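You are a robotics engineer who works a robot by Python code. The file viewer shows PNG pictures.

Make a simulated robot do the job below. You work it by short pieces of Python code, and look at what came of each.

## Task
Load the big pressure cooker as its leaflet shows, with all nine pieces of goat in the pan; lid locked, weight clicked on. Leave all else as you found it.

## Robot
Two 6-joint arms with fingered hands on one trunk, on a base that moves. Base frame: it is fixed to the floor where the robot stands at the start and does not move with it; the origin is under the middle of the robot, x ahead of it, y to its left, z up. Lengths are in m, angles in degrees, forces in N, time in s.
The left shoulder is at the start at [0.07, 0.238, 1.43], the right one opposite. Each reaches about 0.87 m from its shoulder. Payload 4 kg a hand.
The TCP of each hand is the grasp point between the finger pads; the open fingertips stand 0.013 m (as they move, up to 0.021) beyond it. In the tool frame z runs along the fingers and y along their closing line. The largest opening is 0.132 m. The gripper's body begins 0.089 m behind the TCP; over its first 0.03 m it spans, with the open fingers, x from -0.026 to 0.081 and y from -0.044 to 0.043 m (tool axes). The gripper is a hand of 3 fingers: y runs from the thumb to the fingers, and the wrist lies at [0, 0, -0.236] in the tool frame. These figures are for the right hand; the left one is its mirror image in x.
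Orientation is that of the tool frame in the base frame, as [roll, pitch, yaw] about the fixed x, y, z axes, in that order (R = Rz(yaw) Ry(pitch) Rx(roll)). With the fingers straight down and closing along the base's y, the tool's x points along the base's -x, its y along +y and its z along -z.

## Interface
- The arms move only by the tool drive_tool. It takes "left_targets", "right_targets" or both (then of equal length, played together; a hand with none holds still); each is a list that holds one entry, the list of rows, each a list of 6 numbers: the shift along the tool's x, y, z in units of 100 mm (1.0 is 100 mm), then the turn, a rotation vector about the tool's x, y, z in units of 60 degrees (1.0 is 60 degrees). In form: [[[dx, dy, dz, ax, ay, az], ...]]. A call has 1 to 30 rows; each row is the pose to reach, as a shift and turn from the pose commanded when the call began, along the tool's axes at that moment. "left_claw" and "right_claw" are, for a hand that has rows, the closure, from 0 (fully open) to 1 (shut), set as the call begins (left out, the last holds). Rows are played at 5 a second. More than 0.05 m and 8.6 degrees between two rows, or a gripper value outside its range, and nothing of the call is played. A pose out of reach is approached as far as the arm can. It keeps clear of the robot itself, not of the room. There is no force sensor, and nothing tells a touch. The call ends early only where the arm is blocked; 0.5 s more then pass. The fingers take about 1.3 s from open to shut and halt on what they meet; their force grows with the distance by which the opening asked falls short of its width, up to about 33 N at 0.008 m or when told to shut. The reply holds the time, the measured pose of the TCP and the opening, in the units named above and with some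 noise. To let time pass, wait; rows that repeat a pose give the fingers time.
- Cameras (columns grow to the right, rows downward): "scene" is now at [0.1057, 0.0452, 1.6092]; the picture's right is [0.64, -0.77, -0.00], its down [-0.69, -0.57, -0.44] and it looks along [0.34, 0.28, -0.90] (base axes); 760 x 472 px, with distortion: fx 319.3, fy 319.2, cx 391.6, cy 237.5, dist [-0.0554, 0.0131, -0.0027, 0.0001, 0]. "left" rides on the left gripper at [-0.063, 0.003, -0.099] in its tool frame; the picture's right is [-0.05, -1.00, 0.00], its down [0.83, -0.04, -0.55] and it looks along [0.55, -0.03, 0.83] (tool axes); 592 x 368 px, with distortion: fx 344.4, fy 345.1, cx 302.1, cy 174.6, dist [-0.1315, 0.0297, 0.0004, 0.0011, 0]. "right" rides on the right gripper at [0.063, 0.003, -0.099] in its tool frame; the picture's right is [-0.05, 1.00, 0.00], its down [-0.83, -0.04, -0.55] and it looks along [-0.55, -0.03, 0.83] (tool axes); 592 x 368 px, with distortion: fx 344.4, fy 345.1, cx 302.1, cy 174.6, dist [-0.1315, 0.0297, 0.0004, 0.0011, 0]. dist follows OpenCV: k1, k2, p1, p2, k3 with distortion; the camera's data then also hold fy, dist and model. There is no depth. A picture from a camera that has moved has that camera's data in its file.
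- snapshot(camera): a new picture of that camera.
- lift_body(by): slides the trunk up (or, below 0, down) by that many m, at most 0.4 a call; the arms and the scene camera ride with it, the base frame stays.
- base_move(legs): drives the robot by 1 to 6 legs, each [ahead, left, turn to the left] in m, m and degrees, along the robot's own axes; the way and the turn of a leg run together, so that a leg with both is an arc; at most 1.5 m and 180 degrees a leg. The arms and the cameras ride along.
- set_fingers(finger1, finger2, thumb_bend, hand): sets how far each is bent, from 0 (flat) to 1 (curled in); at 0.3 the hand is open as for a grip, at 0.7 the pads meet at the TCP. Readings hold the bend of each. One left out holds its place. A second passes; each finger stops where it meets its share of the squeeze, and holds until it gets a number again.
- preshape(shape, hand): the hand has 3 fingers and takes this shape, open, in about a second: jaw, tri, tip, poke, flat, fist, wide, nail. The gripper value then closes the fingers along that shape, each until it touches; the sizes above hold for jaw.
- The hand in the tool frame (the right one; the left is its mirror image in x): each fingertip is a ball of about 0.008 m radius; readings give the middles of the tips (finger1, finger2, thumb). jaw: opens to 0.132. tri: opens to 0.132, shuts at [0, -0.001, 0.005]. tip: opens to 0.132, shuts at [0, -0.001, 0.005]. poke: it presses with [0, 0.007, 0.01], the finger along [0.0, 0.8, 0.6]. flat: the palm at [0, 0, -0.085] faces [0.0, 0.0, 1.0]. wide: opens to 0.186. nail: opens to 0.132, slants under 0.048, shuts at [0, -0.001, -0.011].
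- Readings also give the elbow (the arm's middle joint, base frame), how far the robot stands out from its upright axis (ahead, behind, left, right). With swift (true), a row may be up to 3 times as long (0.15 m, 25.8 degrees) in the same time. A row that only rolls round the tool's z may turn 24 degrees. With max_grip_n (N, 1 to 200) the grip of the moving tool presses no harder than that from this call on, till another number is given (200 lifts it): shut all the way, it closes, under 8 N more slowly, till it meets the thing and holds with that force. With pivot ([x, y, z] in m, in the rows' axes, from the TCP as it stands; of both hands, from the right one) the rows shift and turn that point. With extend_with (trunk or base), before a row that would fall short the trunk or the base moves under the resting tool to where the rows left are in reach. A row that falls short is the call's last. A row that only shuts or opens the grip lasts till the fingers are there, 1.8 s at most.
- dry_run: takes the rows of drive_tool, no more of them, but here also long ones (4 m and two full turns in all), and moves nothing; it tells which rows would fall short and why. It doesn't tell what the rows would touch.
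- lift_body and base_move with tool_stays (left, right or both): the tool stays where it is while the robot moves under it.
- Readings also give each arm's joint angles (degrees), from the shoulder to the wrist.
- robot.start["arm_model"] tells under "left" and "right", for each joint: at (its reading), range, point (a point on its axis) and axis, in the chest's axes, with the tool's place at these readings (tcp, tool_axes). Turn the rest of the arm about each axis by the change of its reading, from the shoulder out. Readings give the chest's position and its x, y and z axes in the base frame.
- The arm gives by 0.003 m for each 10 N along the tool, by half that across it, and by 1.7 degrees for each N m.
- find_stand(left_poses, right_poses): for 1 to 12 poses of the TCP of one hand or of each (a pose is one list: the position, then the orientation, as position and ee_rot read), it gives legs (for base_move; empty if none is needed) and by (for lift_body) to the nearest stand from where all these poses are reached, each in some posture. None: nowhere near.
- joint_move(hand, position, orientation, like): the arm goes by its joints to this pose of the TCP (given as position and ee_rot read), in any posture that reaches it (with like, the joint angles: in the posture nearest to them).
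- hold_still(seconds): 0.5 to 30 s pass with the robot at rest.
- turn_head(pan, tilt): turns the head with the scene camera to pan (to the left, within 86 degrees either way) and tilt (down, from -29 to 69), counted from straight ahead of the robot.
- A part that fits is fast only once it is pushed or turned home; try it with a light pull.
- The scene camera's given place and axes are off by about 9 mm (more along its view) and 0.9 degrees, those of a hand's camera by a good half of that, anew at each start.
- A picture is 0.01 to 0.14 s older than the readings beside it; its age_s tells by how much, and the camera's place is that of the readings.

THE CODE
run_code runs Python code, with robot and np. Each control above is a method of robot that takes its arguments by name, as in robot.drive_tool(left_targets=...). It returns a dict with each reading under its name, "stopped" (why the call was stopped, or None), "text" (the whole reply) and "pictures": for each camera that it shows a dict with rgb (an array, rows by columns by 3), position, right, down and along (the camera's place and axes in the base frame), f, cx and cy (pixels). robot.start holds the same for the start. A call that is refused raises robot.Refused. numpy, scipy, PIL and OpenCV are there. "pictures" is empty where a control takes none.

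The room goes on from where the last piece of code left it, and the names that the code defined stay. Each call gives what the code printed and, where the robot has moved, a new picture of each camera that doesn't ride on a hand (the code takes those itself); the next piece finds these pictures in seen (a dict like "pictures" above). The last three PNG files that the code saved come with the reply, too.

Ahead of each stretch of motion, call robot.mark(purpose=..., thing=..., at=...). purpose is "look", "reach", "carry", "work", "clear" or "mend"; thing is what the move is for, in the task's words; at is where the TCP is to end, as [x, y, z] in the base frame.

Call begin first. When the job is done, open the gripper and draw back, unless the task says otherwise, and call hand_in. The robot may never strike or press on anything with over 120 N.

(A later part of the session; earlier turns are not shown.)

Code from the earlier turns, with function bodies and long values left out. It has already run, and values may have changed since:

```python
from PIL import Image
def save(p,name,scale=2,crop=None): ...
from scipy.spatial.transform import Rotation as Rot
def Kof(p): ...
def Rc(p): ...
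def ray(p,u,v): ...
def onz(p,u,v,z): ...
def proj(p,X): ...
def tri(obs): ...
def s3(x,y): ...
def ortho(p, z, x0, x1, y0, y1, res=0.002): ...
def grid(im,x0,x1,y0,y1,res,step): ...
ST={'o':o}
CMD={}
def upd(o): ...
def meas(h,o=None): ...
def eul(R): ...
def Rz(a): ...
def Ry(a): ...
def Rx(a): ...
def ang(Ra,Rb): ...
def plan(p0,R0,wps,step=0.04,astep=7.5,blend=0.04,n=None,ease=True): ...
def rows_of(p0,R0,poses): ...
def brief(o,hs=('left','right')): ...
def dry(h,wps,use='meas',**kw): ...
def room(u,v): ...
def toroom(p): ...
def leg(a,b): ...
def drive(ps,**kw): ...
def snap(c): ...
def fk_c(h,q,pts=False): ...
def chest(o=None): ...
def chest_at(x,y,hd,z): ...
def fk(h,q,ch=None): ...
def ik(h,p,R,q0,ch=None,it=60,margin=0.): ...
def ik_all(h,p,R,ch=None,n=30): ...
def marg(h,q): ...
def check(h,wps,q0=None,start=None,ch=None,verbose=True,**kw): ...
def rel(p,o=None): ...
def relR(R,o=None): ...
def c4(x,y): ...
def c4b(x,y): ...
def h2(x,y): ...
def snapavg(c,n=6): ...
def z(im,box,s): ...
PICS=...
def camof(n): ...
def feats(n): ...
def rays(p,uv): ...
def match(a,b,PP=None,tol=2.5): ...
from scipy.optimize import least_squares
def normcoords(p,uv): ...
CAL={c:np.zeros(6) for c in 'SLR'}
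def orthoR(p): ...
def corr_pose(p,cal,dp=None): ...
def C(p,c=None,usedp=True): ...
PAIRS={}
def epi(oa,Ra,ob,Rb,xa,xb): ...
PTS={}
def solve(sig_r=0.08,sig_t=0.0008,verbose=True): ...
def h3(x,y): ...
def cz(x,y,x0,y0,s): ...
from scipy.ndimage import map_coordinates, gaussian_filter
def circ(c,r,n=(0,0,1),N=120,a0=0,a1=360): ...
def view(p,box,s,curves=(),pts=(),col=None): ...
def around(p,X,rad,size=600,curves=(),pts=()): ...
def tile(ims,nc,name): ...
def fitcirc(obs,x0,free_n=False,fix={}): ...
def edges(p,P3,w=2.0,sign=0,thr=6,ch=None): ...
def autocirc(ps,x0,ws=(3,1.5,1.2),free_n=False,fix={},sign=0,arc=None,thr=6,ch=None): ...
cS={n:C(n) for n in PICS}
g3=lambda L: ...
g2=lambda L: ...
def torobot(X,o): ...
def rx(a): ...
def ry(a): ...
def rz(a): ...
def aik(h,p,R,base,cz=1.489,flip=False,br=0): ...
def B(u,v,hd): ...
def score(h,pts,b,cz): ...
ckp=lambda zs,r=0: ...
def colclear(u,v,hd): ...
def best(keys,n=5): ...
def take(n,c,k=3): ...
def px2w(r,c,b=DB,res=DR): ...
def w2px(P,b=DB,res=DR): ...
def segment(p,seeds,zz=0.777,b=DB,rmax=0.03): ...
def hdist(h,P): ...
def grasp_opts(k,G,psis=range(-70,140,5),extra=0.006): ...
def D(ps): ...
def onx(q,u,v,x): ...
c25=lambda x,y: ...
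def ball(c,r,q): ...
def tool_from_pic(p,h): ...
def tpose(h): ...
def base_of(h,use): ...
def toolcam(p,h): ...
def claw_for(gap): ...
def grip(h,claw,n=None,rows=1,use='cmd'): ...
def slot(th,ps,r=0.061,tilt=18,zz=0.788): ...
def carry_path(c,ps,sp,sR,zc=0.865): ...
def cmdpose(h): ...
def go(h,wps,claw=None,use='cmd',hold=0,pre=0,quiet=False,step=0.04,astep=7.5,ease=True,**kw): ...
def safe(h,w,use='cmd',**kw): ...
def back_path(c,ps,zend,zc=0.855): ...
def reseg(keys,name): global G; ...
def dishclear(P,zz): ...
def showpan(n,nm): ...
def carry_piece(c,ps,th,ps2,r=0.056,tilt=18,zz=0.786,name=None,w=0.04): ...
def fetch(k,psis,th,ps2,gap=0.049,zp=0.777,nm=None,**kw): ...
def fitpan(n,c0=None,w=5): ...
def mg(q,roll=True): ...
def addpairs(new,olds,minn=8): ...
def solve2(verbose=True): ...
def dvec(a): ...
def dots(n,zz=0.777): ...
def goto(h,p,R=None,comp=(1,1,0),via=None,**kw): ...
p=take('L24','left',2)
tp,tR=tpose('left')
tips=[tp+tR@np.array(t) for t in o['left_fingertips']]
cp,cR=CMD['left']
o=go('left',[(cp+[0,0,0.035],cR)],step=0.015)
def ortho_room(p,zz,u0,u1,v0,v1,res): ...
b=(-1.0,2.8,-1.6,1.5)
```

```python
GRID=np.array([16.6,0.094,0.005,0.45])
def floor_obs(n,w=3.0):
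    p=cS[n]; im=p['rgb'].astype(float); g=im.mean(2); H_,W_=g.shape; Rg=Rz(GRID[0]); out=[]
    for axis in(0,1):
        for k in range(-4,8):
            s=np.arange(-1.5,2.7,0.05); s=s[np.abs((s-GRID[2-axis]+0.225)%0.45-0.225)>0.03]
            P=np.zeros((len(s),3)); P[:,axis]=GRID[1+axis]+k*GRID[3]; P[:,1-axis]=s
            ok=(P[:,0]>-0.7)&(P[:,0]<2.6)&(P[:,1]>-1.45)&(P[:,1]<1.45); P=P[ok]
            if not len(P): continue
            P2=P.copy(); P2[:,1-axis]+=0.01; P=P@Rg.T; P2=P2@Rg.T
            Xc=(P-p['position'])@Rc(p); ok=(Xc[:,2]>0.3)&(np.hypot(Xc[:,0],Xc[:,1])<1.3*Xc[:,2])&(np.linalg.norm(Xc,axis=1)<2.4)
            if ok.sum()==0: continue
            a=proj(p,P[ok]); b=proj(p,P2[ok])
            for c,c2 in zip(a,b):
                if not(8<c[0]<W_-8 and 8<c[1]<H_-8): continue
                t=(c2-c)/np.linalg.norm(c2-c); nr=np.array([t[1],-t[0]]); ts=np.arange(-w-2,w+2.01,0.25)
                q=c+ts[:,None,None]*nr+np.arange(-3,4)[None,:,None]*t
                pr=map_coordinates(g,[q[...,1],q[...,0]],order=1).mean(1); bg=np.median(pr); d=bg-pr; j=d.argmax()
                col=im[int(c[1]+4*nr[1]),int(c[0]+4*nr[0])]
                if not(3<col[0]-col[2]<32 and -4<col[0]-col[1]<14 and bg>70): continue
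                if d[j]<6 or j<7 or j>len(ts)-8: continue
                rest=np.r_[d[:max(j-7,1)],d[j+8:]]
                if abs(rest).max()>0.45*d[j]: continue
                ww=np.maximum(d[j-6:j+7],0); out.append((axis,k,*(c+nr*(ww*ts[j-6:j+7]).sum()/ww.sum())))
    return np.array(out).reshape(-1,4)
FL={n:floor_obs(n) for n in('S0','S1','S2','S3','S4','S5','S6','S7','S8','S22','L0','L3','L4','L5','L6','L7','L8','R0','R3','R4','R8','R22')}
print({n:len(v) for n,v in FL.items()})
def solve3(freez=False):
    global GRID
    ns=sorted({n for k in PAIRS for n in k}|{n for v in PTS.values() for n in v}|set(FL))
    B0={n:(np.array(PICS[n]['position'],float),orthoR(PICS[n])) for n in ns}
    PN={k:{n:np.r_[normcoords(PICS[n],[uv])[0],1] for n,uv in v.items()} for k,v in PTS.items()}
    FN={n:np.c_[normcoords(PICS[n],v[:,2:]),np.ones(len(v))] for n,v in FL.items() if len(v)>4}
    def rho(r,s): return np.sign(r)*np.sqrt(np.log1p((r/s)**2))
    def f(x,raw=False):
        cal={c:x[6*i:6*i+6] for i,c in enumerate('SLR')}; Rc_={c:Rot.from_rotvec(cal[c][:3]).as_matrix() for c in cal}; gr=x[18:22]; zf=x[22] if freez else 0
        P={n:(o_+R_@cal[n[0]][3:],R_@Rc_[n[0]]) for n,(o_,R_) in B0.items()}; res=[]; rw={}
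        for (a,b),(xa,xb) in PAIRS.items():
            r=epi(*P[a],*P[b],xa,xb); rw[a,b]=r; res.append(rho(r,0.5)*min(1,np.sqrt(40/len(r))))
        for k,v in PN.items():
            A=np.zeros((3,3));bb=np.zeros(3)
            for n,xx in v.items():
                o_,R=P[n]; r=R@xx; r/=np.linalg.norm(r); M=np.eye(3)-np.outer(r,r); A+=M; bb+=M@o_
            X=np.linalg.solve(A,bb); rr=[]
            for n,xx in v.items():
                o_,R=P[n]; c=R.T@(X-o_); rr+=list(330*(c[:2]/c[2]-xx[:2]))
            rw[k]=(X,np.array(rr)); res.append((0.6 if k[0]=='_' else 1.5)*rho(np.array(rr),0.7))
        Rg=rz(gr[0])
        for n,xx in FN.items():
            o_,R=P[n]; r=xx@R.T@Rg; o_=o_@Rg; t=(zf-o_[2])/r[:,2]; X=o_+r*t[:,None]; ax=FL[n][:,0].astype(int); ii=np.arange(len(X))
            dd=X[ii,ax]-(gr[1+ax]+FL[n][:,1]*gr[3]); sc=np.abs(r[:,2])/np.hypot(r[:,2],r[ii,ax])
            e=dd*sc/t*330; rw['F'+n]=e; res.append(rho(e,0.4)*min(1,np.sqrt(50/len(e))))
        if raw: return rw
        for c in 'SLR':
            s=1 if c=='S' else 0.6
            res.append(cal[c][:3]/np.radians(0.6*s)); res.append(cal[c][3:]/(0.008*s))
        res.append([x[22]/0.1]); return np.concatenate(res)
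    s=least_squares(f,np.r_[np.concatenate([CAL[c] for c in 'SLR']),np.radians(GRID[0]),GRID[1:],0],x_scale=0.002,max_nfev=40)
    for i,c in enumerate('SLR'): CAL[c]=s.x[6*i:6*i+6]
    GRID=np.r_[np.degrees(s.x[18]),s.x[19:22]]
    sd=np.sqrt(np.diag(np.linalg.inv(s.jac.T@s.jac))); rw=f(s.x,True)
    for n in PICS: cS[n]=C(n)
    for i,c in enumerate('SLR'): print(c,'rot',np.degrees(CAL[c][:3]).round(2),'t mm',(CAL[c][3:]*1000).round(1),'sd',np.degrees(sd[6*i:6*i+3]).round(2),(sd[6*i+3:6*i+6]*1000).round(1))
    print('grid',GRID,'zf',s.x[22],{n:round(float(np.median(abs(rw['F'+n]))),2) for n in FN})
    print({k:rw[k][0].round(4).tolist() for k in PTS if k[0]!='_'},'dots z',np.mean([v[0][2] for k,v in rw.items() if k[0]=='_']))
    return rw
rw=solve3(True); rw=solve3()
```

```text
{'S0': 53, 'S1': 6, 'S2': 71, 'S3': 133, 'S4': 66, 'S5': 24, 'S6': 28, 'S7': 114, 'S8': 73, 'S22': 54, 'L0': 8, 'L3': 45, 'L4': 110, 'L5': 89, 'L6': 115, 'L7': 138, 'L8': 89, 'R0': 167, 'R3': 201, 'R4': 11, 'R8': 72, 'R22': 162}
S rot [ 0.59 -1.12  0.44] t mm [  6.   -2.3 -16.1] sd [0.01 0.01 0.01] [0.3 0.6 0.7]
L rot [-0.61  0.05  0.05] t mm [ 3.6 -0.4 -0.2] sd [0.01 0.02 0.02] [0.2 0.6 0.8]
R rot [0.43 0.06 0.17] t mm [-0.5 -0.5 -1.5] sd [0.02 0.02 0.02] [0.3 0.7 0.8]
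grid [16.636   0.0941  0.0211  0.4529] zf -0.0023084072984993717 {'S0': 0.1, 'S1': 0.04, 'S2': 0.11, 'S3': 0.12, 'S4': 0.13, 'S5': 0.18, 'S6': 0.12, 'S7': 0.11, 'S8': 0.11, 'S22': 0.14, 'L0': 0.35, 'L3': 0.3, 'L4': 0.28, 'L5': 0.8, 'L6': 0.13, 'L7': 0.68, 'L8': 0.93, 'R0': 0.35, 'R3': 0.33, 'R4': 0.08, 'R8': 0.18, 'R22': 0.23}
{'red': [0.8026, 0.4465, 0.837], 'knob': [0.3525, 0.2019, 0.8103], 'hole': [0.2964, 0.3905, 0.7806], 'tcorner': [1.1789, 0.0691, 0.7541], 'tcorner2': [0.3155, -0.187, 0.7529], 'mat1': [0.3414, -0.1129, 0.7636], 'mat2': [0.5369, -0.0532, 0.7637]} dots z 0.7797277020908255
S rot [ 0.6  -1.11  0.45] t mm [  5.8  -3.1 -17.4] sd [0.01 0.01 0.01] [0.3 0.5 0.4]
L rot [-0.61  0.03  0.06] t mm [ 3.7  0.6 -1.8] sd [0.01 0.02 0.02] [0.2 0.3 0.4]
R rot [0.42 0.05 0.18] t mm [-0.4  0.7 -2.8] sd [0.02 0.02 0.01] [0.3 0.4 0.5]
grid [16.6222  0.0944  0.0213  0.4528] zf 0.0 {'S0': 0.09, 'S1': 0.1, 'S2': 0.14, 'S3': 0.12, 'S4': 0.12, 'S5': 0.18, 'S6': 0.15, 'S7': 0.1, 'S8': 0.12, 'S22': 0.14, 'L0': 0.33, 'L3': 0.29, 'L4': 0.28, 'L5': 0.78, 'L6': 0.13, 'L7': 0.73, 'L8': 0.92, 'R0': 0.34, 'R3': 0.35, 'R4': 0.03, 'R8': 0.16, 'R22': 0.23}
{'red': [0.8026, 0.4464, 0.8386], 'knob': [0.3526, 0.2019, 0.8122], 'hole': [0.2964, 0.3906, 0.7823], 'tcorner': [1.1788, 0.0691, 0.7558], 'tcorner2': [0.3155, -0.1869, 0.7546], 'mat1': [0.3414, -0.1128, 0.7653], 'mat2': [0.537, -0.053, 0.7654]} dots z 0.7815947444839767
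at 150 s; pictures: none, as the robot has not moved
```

```python
FL={n:floor_obs(n,2.0) for n in FL}; print({n:len(v) for n,v in FL.items()})
rw=solve3(True); rw=solve3()
for n in('L5','L7','L8'):
    e=rw['F'+n]; print(n,[(int(a),int(k),round(float(np.median(e[(FL[n][:,0]==a)&(FL[n][:,1]==k)])),2)) for a,k in sorted({(x[0],x[1]) for x in FL[n]})])
q8=toolcam(PICS['L8'],'left'); q9=toolcam(PICS['L9'],'left'); qr=toolcam(PICS['R8'],'right'); q26=toolcam(PICS['L26'],'left')
ims=[view(q,np.array([0,60,592,240]),2.6,[ball(t,0.008,q) for t in q['o'][h+'_fingertips']]) for q,h in((q8,'left'),(q9,'left'),(q26,'left'),(qr,'right'))]
Image.fromarray(np.vstack(ims)).save('a.png')
```

```text
{'S0': 46, 'S1': 6, 'S2': 72, 'S3': 119, 'S4': 83, 'S5': 36, 'S6': 39, 'S7': 116, 'S8': 73, 'S22': 50, 'L0': 30, 'L3': 85, 'L4': 143, 'L5': 130, 'L6': 130, 'L7': 130, 'L8': 85, 'R0': 179, 'R3': 214, 'R4': 28, 'R8': 85, 'R22': 161}
S rot [ 0.6  -1.12  0.44] t mm [  6.1  -1.4 -14.9] sd [0.01 0.01 0.01] [0.3 0.6 0.7]
L rot [-0.63  0.09  0.04] t mm [ 3.4 -1.4  1.2] sd [0.01 0.01 0.02] [0.2 0.5 0.8]
R rot [0.41 0.06 0.14] t mm [-0.7 -1.7 -0.1] sd [0.02 0.02 0.01] [0.3 0.6 0.7]
grid [16.6368  0.0941  0.0215  0.4529] zf -0.003592185909312263 {'S0': 0.12, 'S1': 0.08, 'S2': 0.08, 'S3': 0.09, 'S4': 0.11, 'S5': 0.14, 'S6': 0.1, 'S7': 0.11, 'S8': 0.13, 'S22': 0.16, 'L0': 0.22, 'L3': 0.47, 'L4': 0.26, 'L5': 0.31, 'L6': 0.13, 'L7': 0.57, 'L8': 1.09, 'R0': 0.24, 'R3': 0.26, 'R4': 0.33, 'R8': 0.22, 'R22': 0.22}
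{'red': [0.8026, 0.4466, 0.8356], 'knob': [0.3525, 0.202, 0.8088], 'hole': [0.2963, 0.3906, 0.7791], 'tcorner': [1.1789, 0.0691, 0.7527], 'tcorner2': [0.3156, -0.1871, 0.7516], 'mat1': [0.3415, -0.1131, 0.7621], 'mat2': [0.5369, -0.0533, 0.7621]} dots z 0.7779997668571148
S rot [ 0.61 -1.11  0.45] t mm [  5.8  -2.7 -17. ] sd [0.01 0.01 0.01] [0.3 0.5 0.3]
L rot [-0.63  0.07  0.06] t mm [ 3.5  0.3 -1.3] sd [0.01 0.01 0.02] [0.2 0.3 0.4]
R rot [0.41 0.05 0.16] t mm [-0.5  0.2 -2.3] sd [0.02 0.02 0.01] [0.3 0.4 0.4]
grid [16.6175  0.0945  0.0218  0.4527] zf 0.0 {'S0': 0.1, 'S1': 0.11, 'S2': 0.11, 'S3': 0.11, 'S4': 0.1, 'S5': 0.11, 'S6': 0.12, 'S7': 0.13, 'S8': 0.13, 'S22': 0.17, 'L0': 0.22, 'L3': 0.43, 'L4': 0.26, 'L5': 0.3, 'L6': 0.12, 'L7': 0.64, 'L8': 1.08, 'R0': 0.23, 'R3': 0.28, 'R4': 0.43, 'R8': 0.17, 'R22': 0.23}
{'red': [0.8026, 0.4465, 0.8382], 'knob': [0.3525, 0.202, 0.8117], 'hole': [0.2963, 0.3906, 0.7819], 'tcorner': [1.1788, 0.0691, 0.7555], 'tcorner2': [0.3155, -0.187, 0.7543], 'mat1': [0.3414, -0.1128, 0.7649], 'mat2': [0.537, -0.0531, 0.765]} dots z 0.7810734364364222
L5 [(0, 3, 1.1), (0, 4, 0.84), (0, 5, 0.93), (1, -2, 0.23), (1, -1, 0.1), (1, 0, 0.05), (1, 1, 0.18), (1, 2, 0.58), (1, 3, 1.1)]
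L7 [(0, 3, 0.13), (0, 4, 0.06), (0, 5, -0.04), (1, -3, -0.79), (1, -2, -0.71), (1, -1, -0.72), (1, 0, -0.77), (1, 1, -1.02), (1, 2, -0.86)]
L8 [(0, -1, 1.64), (0, 0, 1.04), (0, 1, 1.22), (0, 2, 1.32), (0, 3, 1.77), (0, 4, 1.93), (1, -3, -0.99), (1, -2, -0.87), (1, -1, -1.22)]
at 150 s; pictures: a.png
```

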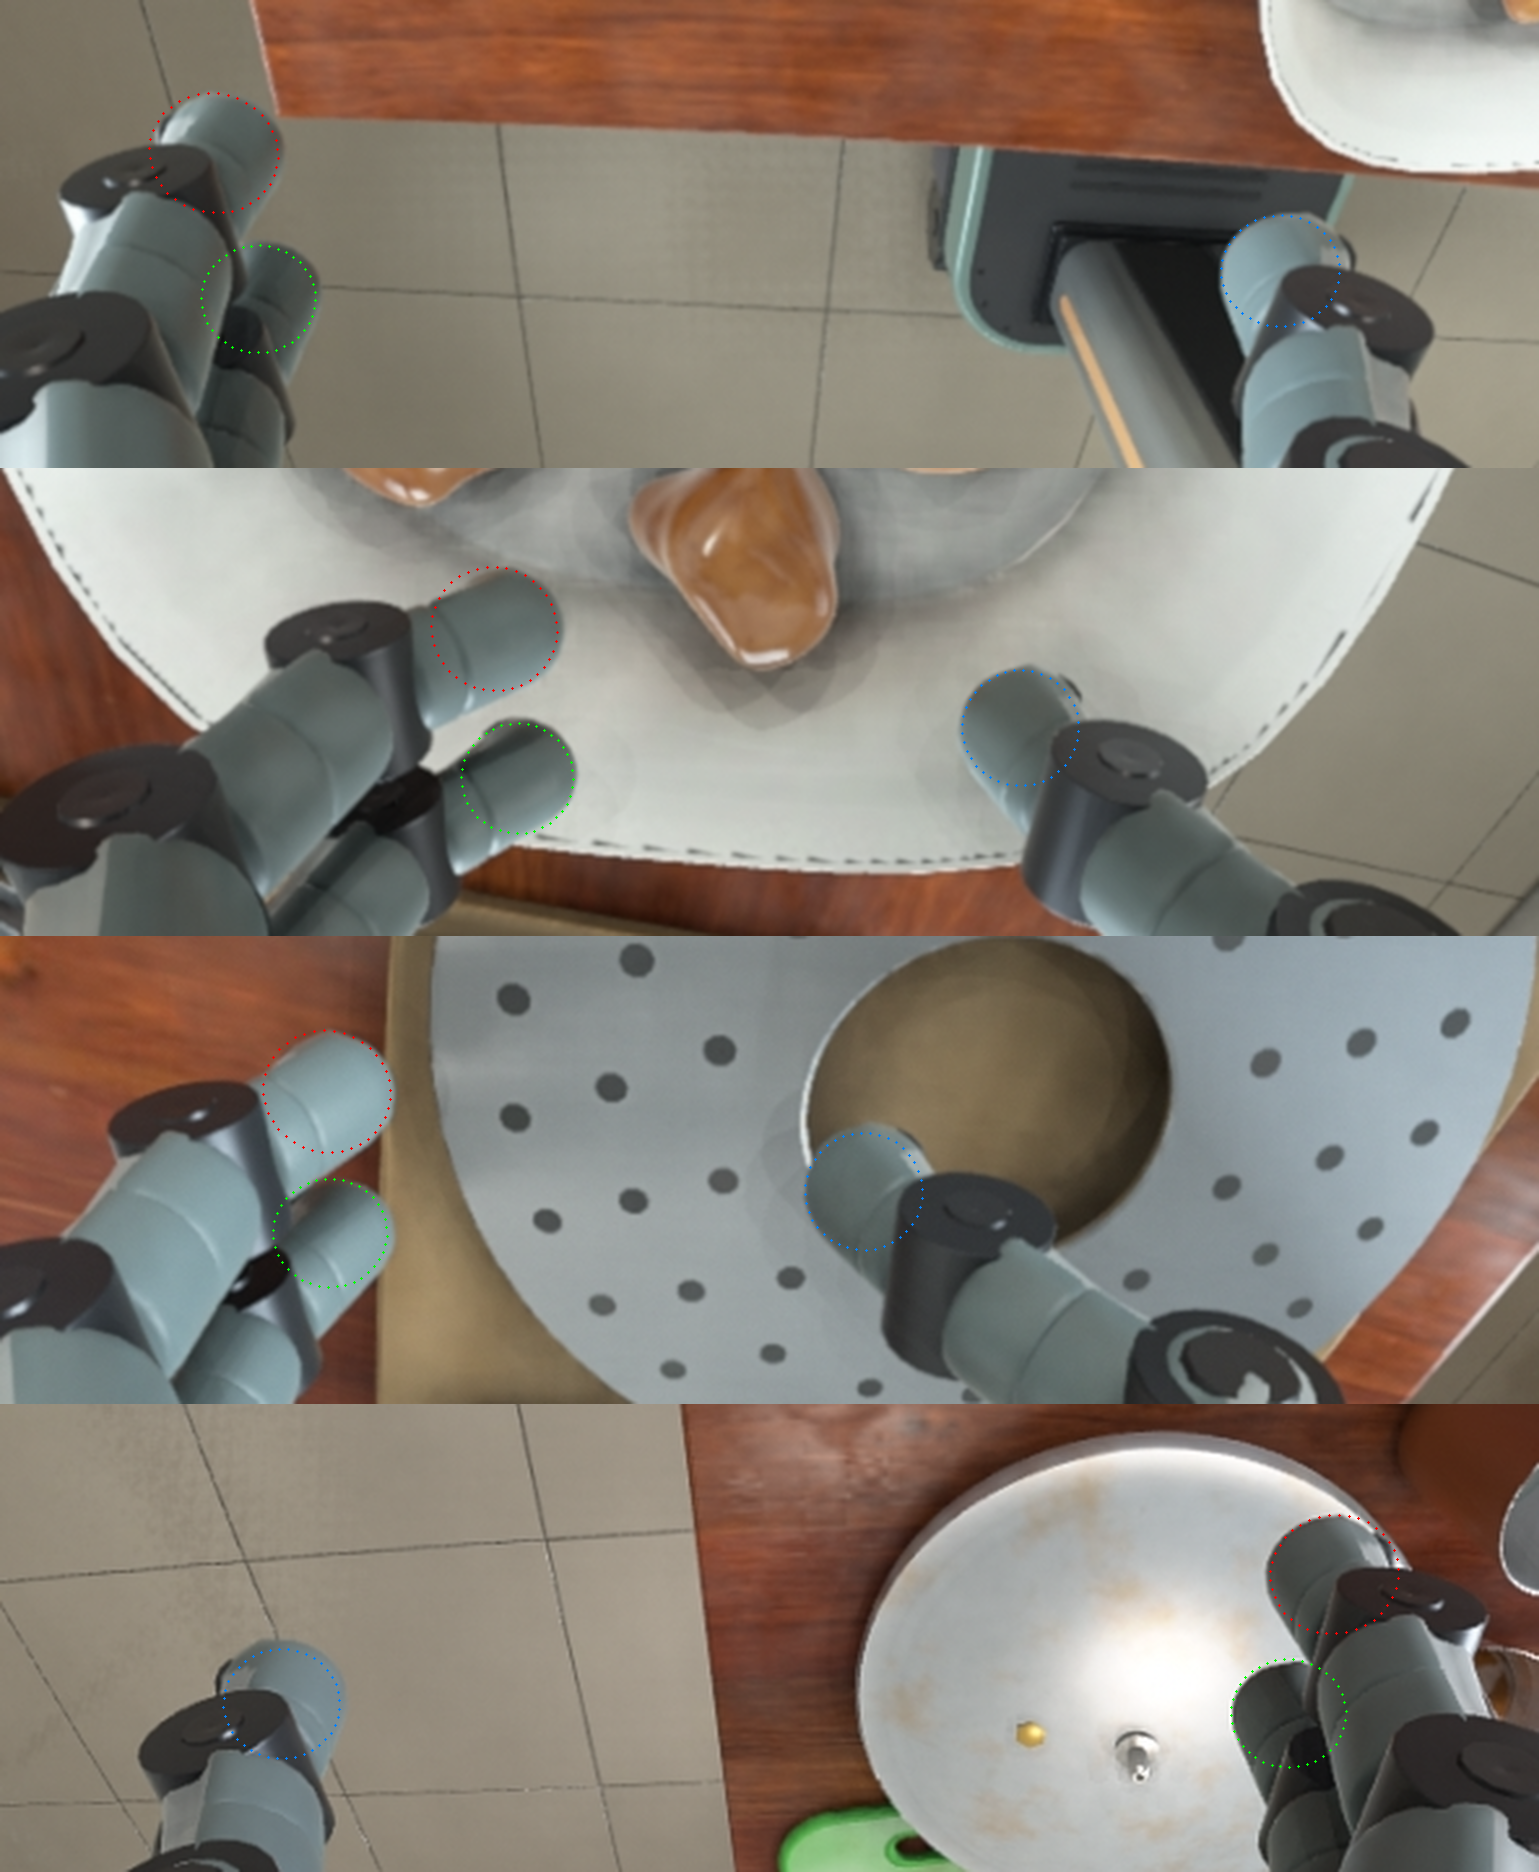

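```python
TRI=autocirc([cS['L26']],(0.294,0.3905,0.781,0.09),ws=(6,2,1.2),sign=-1,ch=2,fix=dict(z=0.781)); TRH=autocirc([cS['L26']],(0.294,0.3905,0.781,0.03),ws=(6,2,1.2),sign=1,ch=2,fix=dict(z=0.781)); print(TRI,TRH)
tc=(TRI[0][:2]+TRH[0][:2])/2+0.0365*dvec(30); print(tc)
robot.mark(purpose='mend',thing='trivet',at=[*map(float,tc),0.785])
o=upd(robot.set_fingers(finger1=0.35,finger2=0.35,thumb_bend=0.635,hand='left')); print(o['left_fingertips'])
o=go('left',[((*tc,0.7842),D(-60))],step=0.015); print(o['left_position'])
p=take('L27','left',1)
tp,tR=tpose('left'); tips=[tp+tR@np.array(t) for t in o['left_fingertips']]; print(np.array(tips))
Image.fromarray(view(p,np.array([0,0,592,368]),2.5,[circ(TRI[0][:3],0.09),circ(TRH[0][:3],0.03)]+[ball(t,0.008,p) for t in tips])).save('a.png')
```

```text
(array([0.295 , 0.3922, 0.781 , 0.0911]), 0.1, 66) (array([0.2955, 0.3918, 0.781 , 0.0301]), 0.14, 84)
[0.3268 0.4102]
[[-0.0118, 0.0666, 0.0046], [0.0122, 0.0654, 0.0052], [0.0009, -0.0196, 0.0042]]
left t 152.0 at [0.3285 0.4104 0.7846] err mm [1.6 0.2 0.4] rot err [-0.18  0.06 -0.09] gap 0.0723 q [-24.8, -1.4, 0.0, 92.1, -1.3, -67.2, 33.1] chest 1.474
[0.3273, 0.4097, 0.7839]
[[0.3921 0.4334 0.7798]
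 [0.3791 0.4536 0.7792]
 [0.311  0.4014 0.7804]]
at 152 s; pictures: scene, a.png
```

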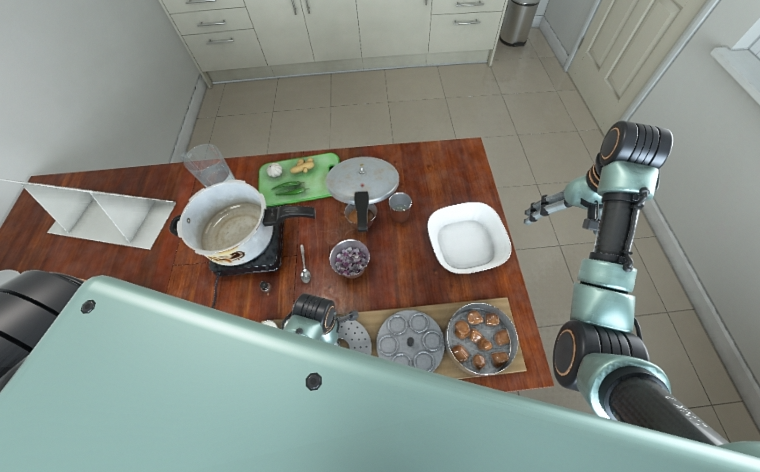

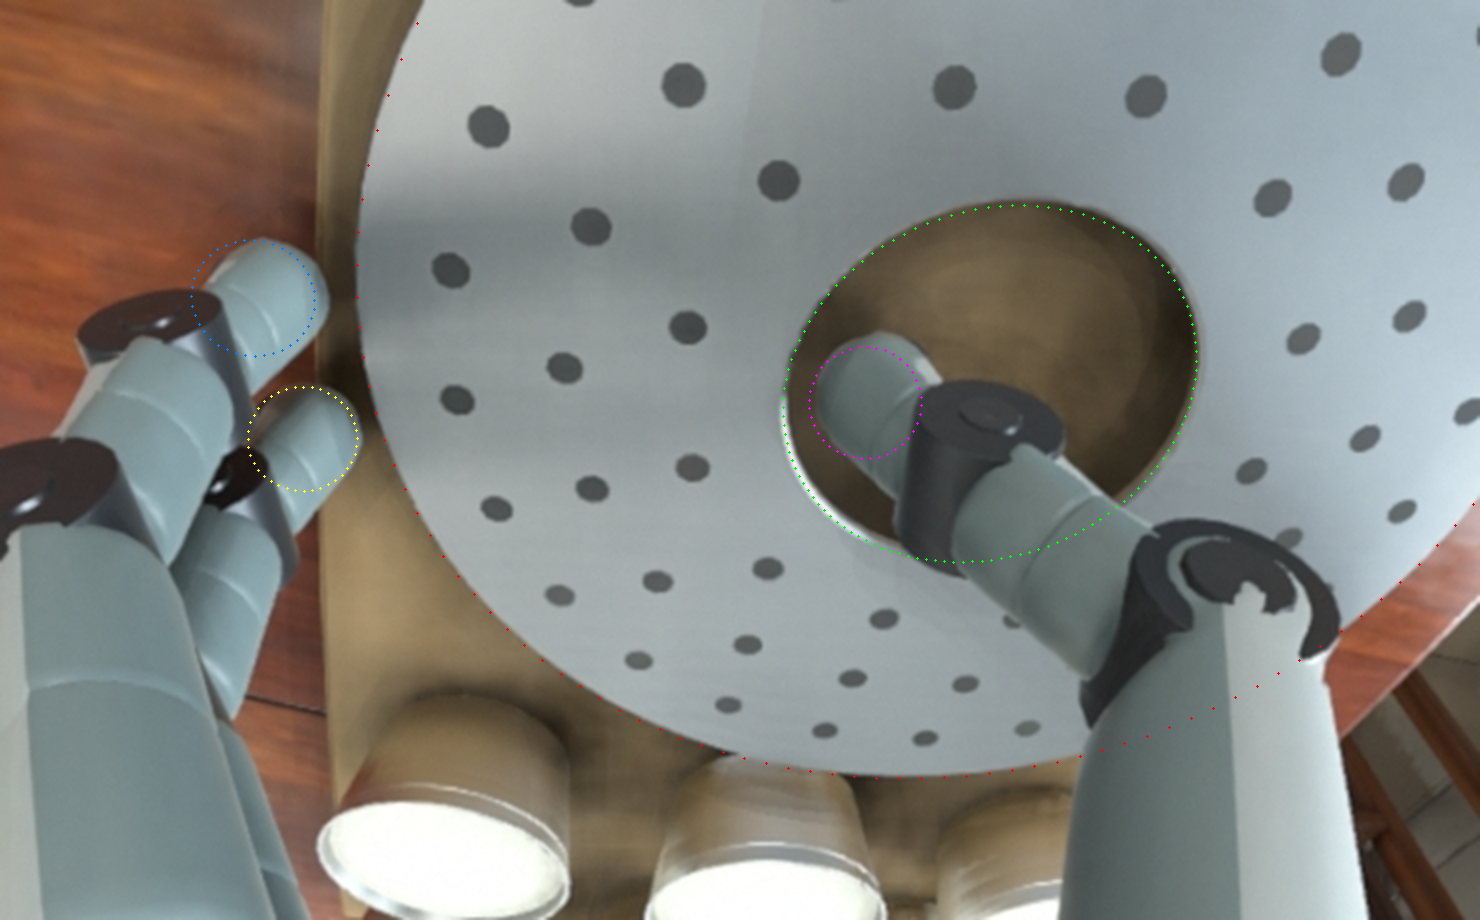

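```python
o=upd(robot.set_fingers(finger1=0.42,finger2=0.42,thumb_bend=0.73,hand='left')); print(o['left_fingertips'],o['left_bend'],tpose('left')[0])
take('L28','left',1)
cp,cR=CMD['left']
robot.mark(purpose='carry',thing='trivet',at=[0.537,0.743,0.862])
o=go('left',[(cp+[0,0,0.025],cR)],step=0.012); print(o['left_fingertips'],o['left_bend'])
take('L29','left',1)
tile([z(PICS[n]['rgb'],(0,0,592,368),1.5) for n in('L28','L29')],2,'a.png')
```

```text
[[-0.0115, 0.0667, 0.004], [0.0122, 0.0653, 0.004], [0.0002, -0.0036, 0.0017]] [0.35, 0.36, 0.72] [0.3293 0.4093 0.7832]
left t 154.4 at [0.3271 0.4109 0.8087] err mm [ 0.3  0.7 -0.5] rot err [-0.09 -0.03 -0.16] gap 0.0561 q [-26.9, -1.5, 0.0, 98.4, -1.4, -71.4, 33.0] chest 1.474
[[-0.0119, 0.0659, 0.0031], [0.0122, 0.0653, 0.004], [0.0002, -0.0036, 0.0017]] [0.35, 0.36, 0.72]
at 154 s; pictures: scene, a.png
```

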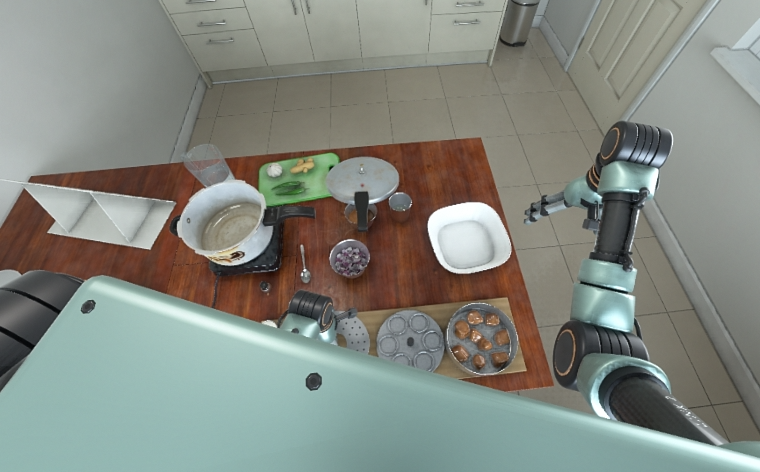

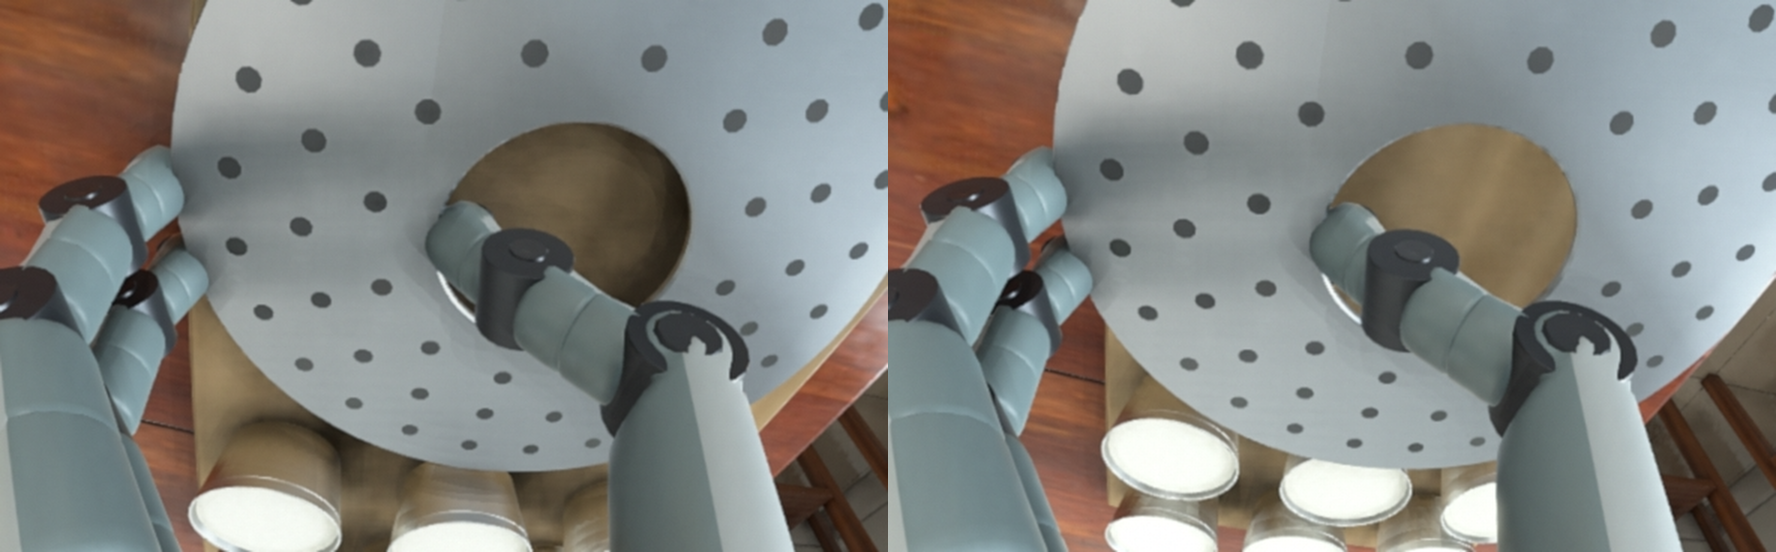

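```python
p=cS['L29']; tp,tR=tool_from_pic(PICS['L29'],'left')
c0=np.r_[tp[:2]-0.029*dvec(30),tp[2]-0.004]
a=autocirc([p],(*c0,0.0905),ws=(8,3,1.2),sign=-1,ch=2,fix=dict(r=0.0905),free_n=True); b=autocirc([p],(*c0,0.03),ws=(8,3,1.2),sign=1,ch=2,fix=dict(r=0.03)); print(a,b)
print('in tool',tR.T@(a[0][:3]-tp),tR.T@(b[0][:3]-tp))
take('S23','scene',4)
# cooker: outer edge of the rim between the lugs, and lug tips
x=fitcirc([(cS['R6'],g3([(1030,268),(1380,480),(1370,610),(900,815),(720,710),(675,560),(720,410),(850,305)])),(cS['L22'],g2([(300,628),(400,580),(520,564),(650,578),(760,625),(812,700)])),(cS['S5'],[cz(a_,b_,0,120,4) for a_,b_ in[(630,620),(700,697),(800,690),(900,630),(950,530),(850,456),(700,500)]])],(0.55,0.77,0.957,0.11)); print(x)
lugR=[(1033,226),(1237,254),(1410,418),(1422,555),(1325,720),(1215,800),(1025,845),(890,835),(725,748),(652,655),(655,455),(753,327)]
print(tri([(cS['R6'],*h3(1325,720)),(cS['L22'],*h2(432,541))]),tri([(cS['R6'],*h3(1215,800)),(cS['L22'],*h2(604,541))]))
for zz in(0.955,0.957,0.959): print(fitcirc([(cS['R6'],g3(lugR))],(0.55,0.77,zz,0.121),fix=dict(z=zz)))
cv=[circ(x[0][:3],x[0][3]),circ(x[0][:3],0.1215)]
tile([around(cS[n],x[0][:3],0.15,600,cv) for n in('R6','L22','S23','S8','S21','R4')],3,'a.png')
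Image.fromarray(view(p,np.array([0,0,592,368]),2,[circ(a[0][:3],0.0905,(*a[0][4:],1)),circ(b[0][:3],0.03)])).save('b.png')
```

```text
(array([ 0.301 ,  0.396 ,  0.8085,  0.0905, -0.0285,  0.0124]), 0.11, 47) (array([0.3014, 0.3963, 0.8076, 0.03  ]), 0.32, 64)
in tool [ 0.0001 -0.03    0.0002] [ 0.0001 -0.0295  0.0011]
(array([0.5487, 0.7723, 0.9552, 0.111 ]), 0.8262826086633064, 21)
(array([0.5199, 0.6524, 0.9538]), [0.0009, 0.0009]) (array([0.4711, 0.6741, 0.9548]), [0.0019, 0.0019])
(array([0.5491, 0.7702, 0.955 , 0.1223]), 0.3383015201181738, 12)
(array([0.5507, 0.7709, 0.957 , 0.1213]), 0.3383015215906116, 12)
(array([0.5523, 0.7716, 0.959 , 0.1203]), 0.33830152158656085, 12)
at 154 s; pictures: a.png, b.png
```

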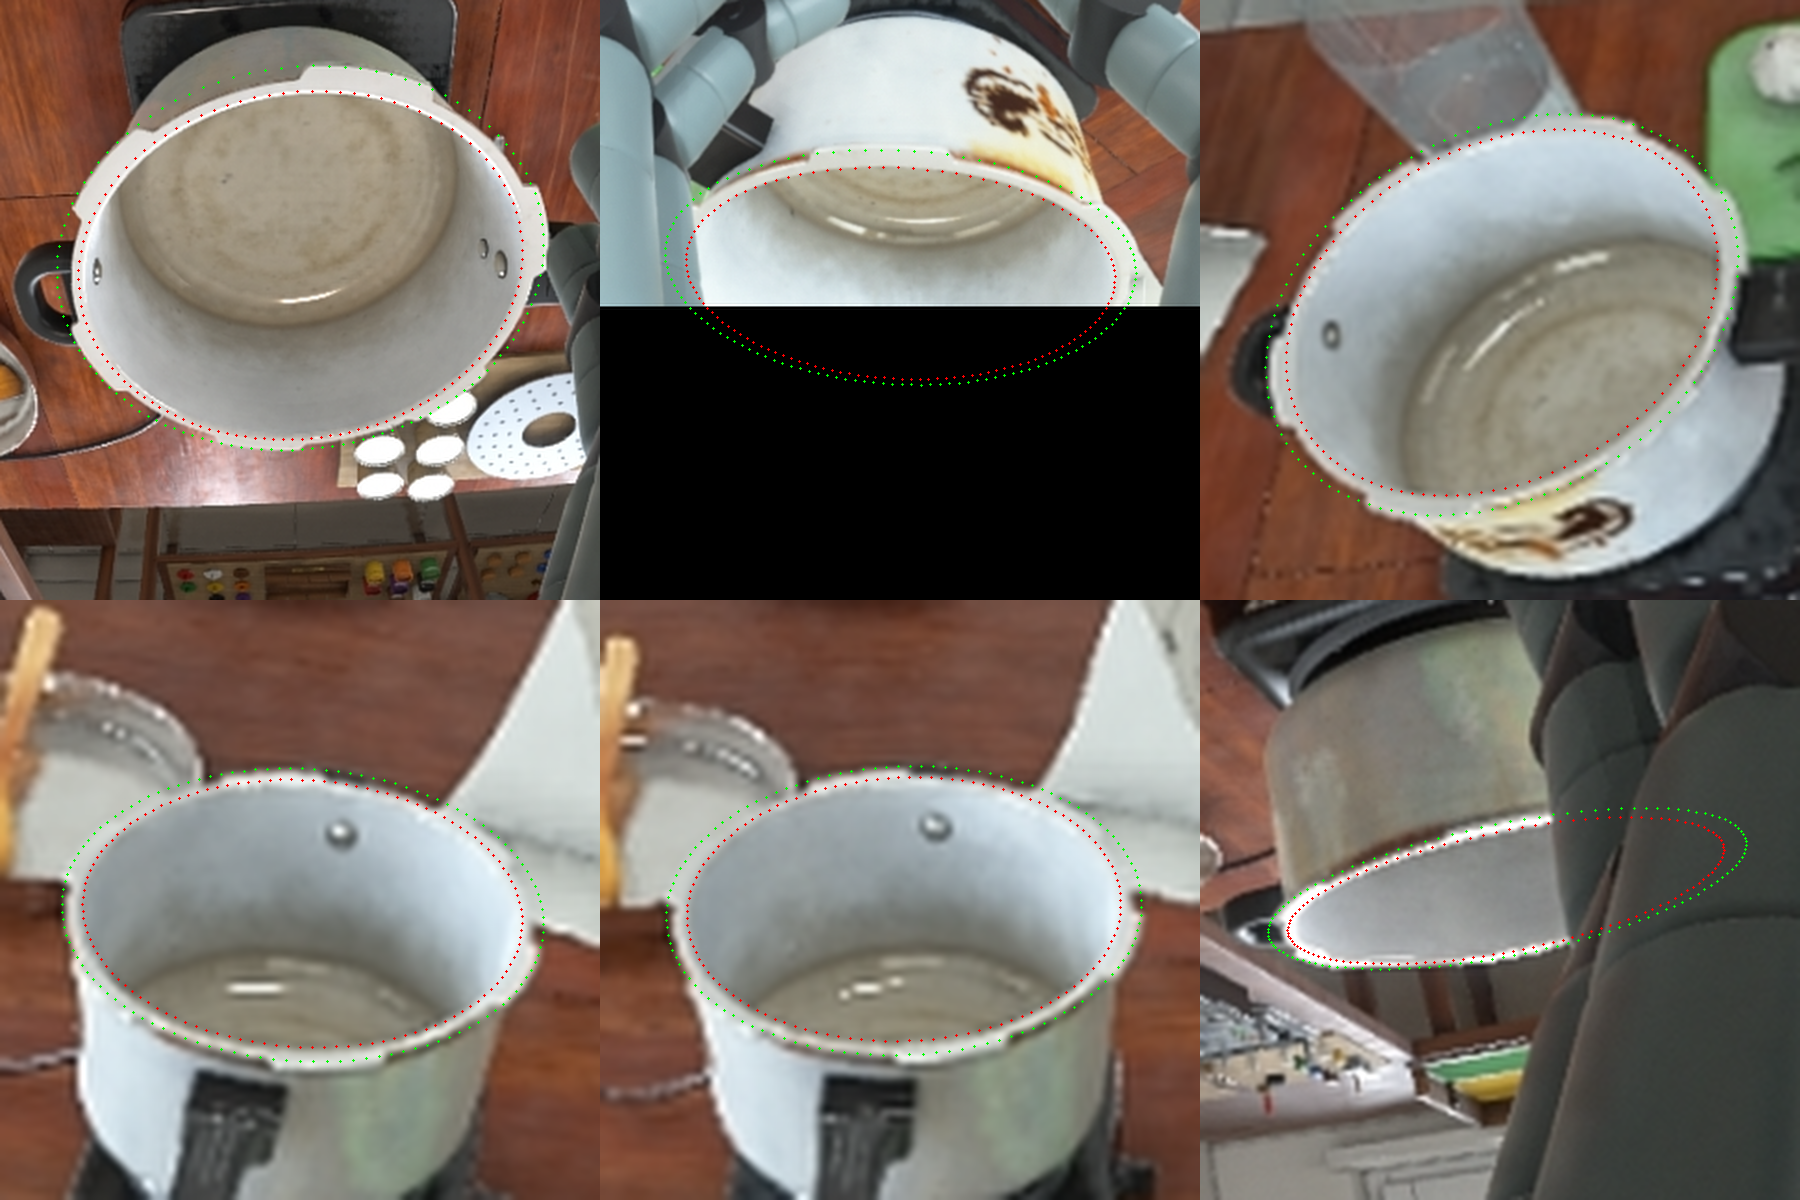

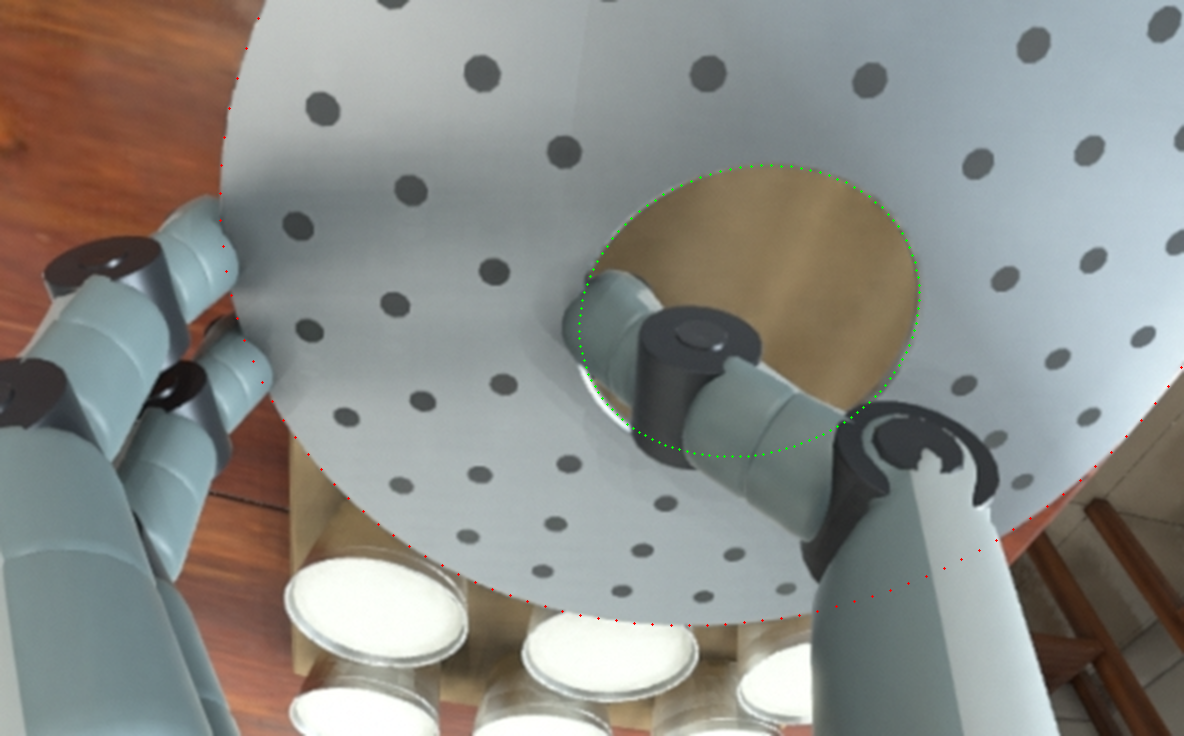

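```python
ck=np.array([0.5495,0.7712]); ZR=0.9565
tcp=ck+0.026*dvec(-115)
wp=[((0.33,0.42,0.87),D(-70)),((0.385,0.555,1.0),D(-135)),((*tcp,1.0),D(-205)),((*tcp,0.985),D(-205))]
if safe('left',wp+[((*tcp,0.858),D(-205))],astep=8):
    o=go('left',wp,astep=8,step=0.035); print(o['left_fingertips'])
    take('L30','left',1); take('S24','scene',3)
    tp,tR=tpose('left'); c=tp+tR@[0,-0.03,0.001]; print(c)
    cv=[circ([*ck,ZR],0.110),circ(c,0.09),circ([*ck,ZR],0.1215)]
    Image.fromarray(view(cS['L30'],np.array([0,0,592,368]),2,cv)).save('a.png')
    Image.fromarray(around(cS['S24'],[*ck,ZR],0.17,800,cv)).save('b.png')
```

```text
rows 24 worst 0.0001 margin 21.2 maxjump 13.3 q_end [  26.   34.    0.   31.   34.  -65. -144.]
left t 159.9 at [0.5409 0.7459 0.9853] err mm [ 2.3 -1.7  0.3] rot err [-0.07  0.22  0.14] gap 0.0557 q [9.8, 47.6, 0.0, 69.7, 46.7, -85.9, -126.4] chest 1.474
[[-0.0119, 0.0659, 0.0031], [0.0122, 0.0653, 0.004], [0.0002, -0.0036, 0.0017]]
[0.5535 0.7731 0.9842]
at 160 s; pictures: scene, a.png, b.png
```

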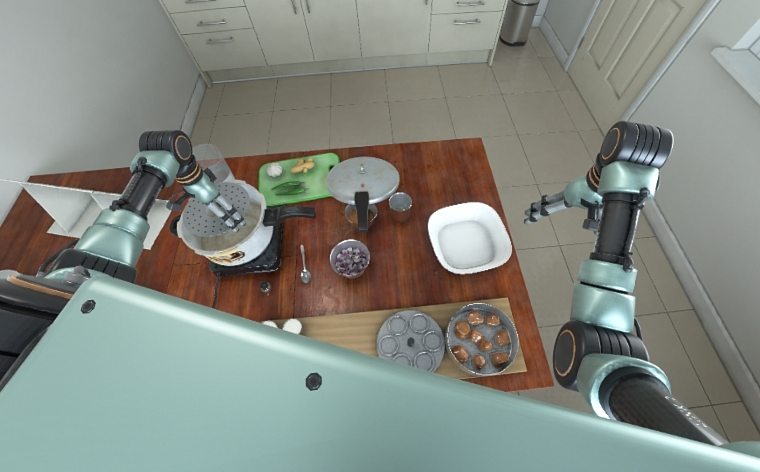

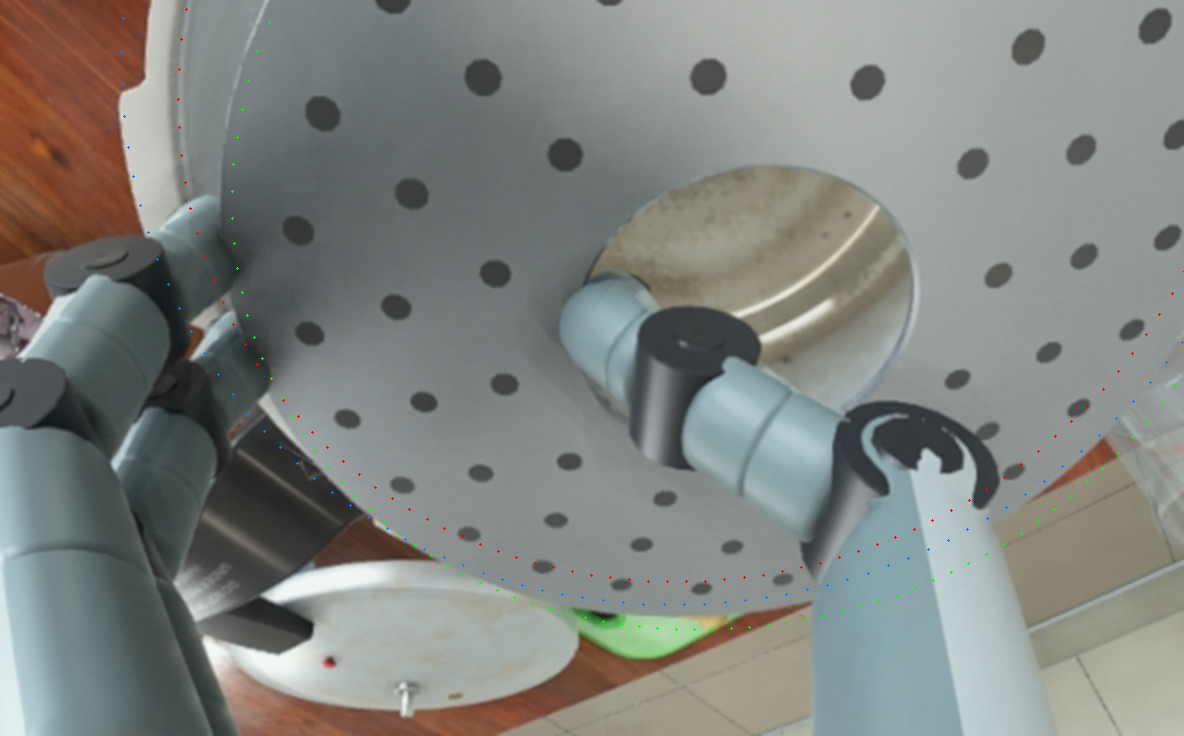

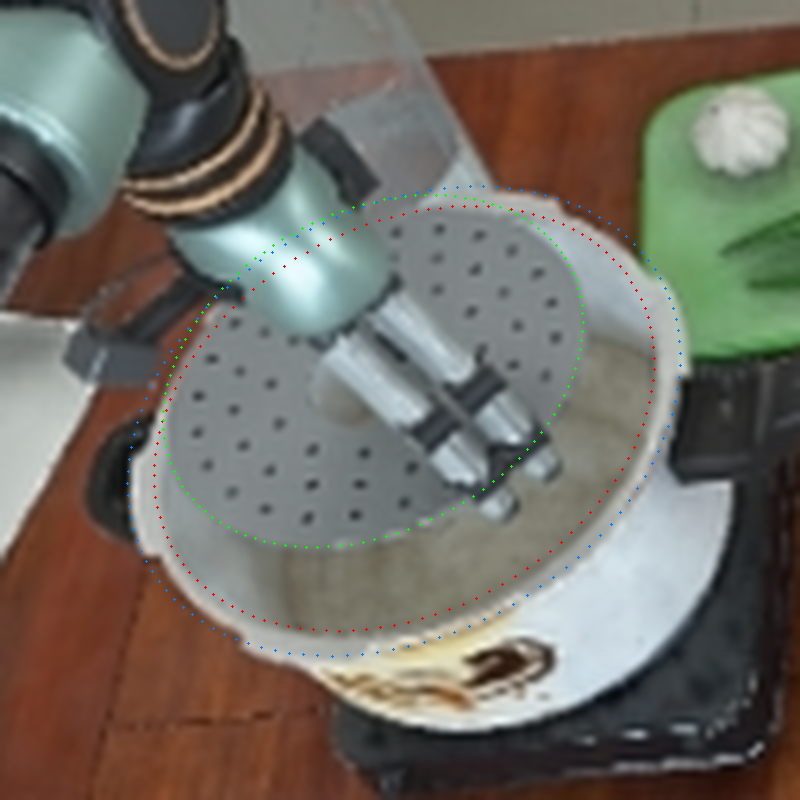

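```python
o=go('left',[((*tcp,0.885),D(-205),0.03),((*tcp,0.8595),D(-205),0.012)]); print(o['left_fingertips'],o['left_position'])
take('L31','left',1); take('S25','scene',3)
tp,tR=tpose('left'); c=tp+tR@[0,-0.03,0.001]; print(c)
a=autocirc([cS['L31']],(*c,0.0905),ws=(8,3,1.2),fix=dict(r=0.0905),free_n=True); print(a)
cv=[circ([*ck,ZR],0.110),circ(c,0.09)]
Image.fromarray(view(cS['L31'],np.array([0,0,592,368]),2,cv)).save('a.png')
Image.fromarray(around(cS['S25'],[*ck,0.92],0.17,800,cv)).save('b.png')
```

```text
left t 161.8 at [0.54   0.7468 0.8626] err mm [ 1.5 -0.8  3.1] rot err [-0.4   0.13  0.01] gap 0.046 q [22.6, 35.1, 0.0, 36.1, 35.4, -67.6, -141.9] chest 1.4737
[[-0.012, 0.0554, 0.0052], [0.0121, 0.0552, 0.0046], [0.0002, -0.0036, 0.0017]] [0.5383, 0.7467, 0.8624]
[0.5528 0.7739 0.8614]
(array([ 0.5612,  0.7497,  0.8522,  0.0905, -0.0134, -0.1755]), 0.13, 9)
at 162 s; pictures: scene, a.png, b.png
```

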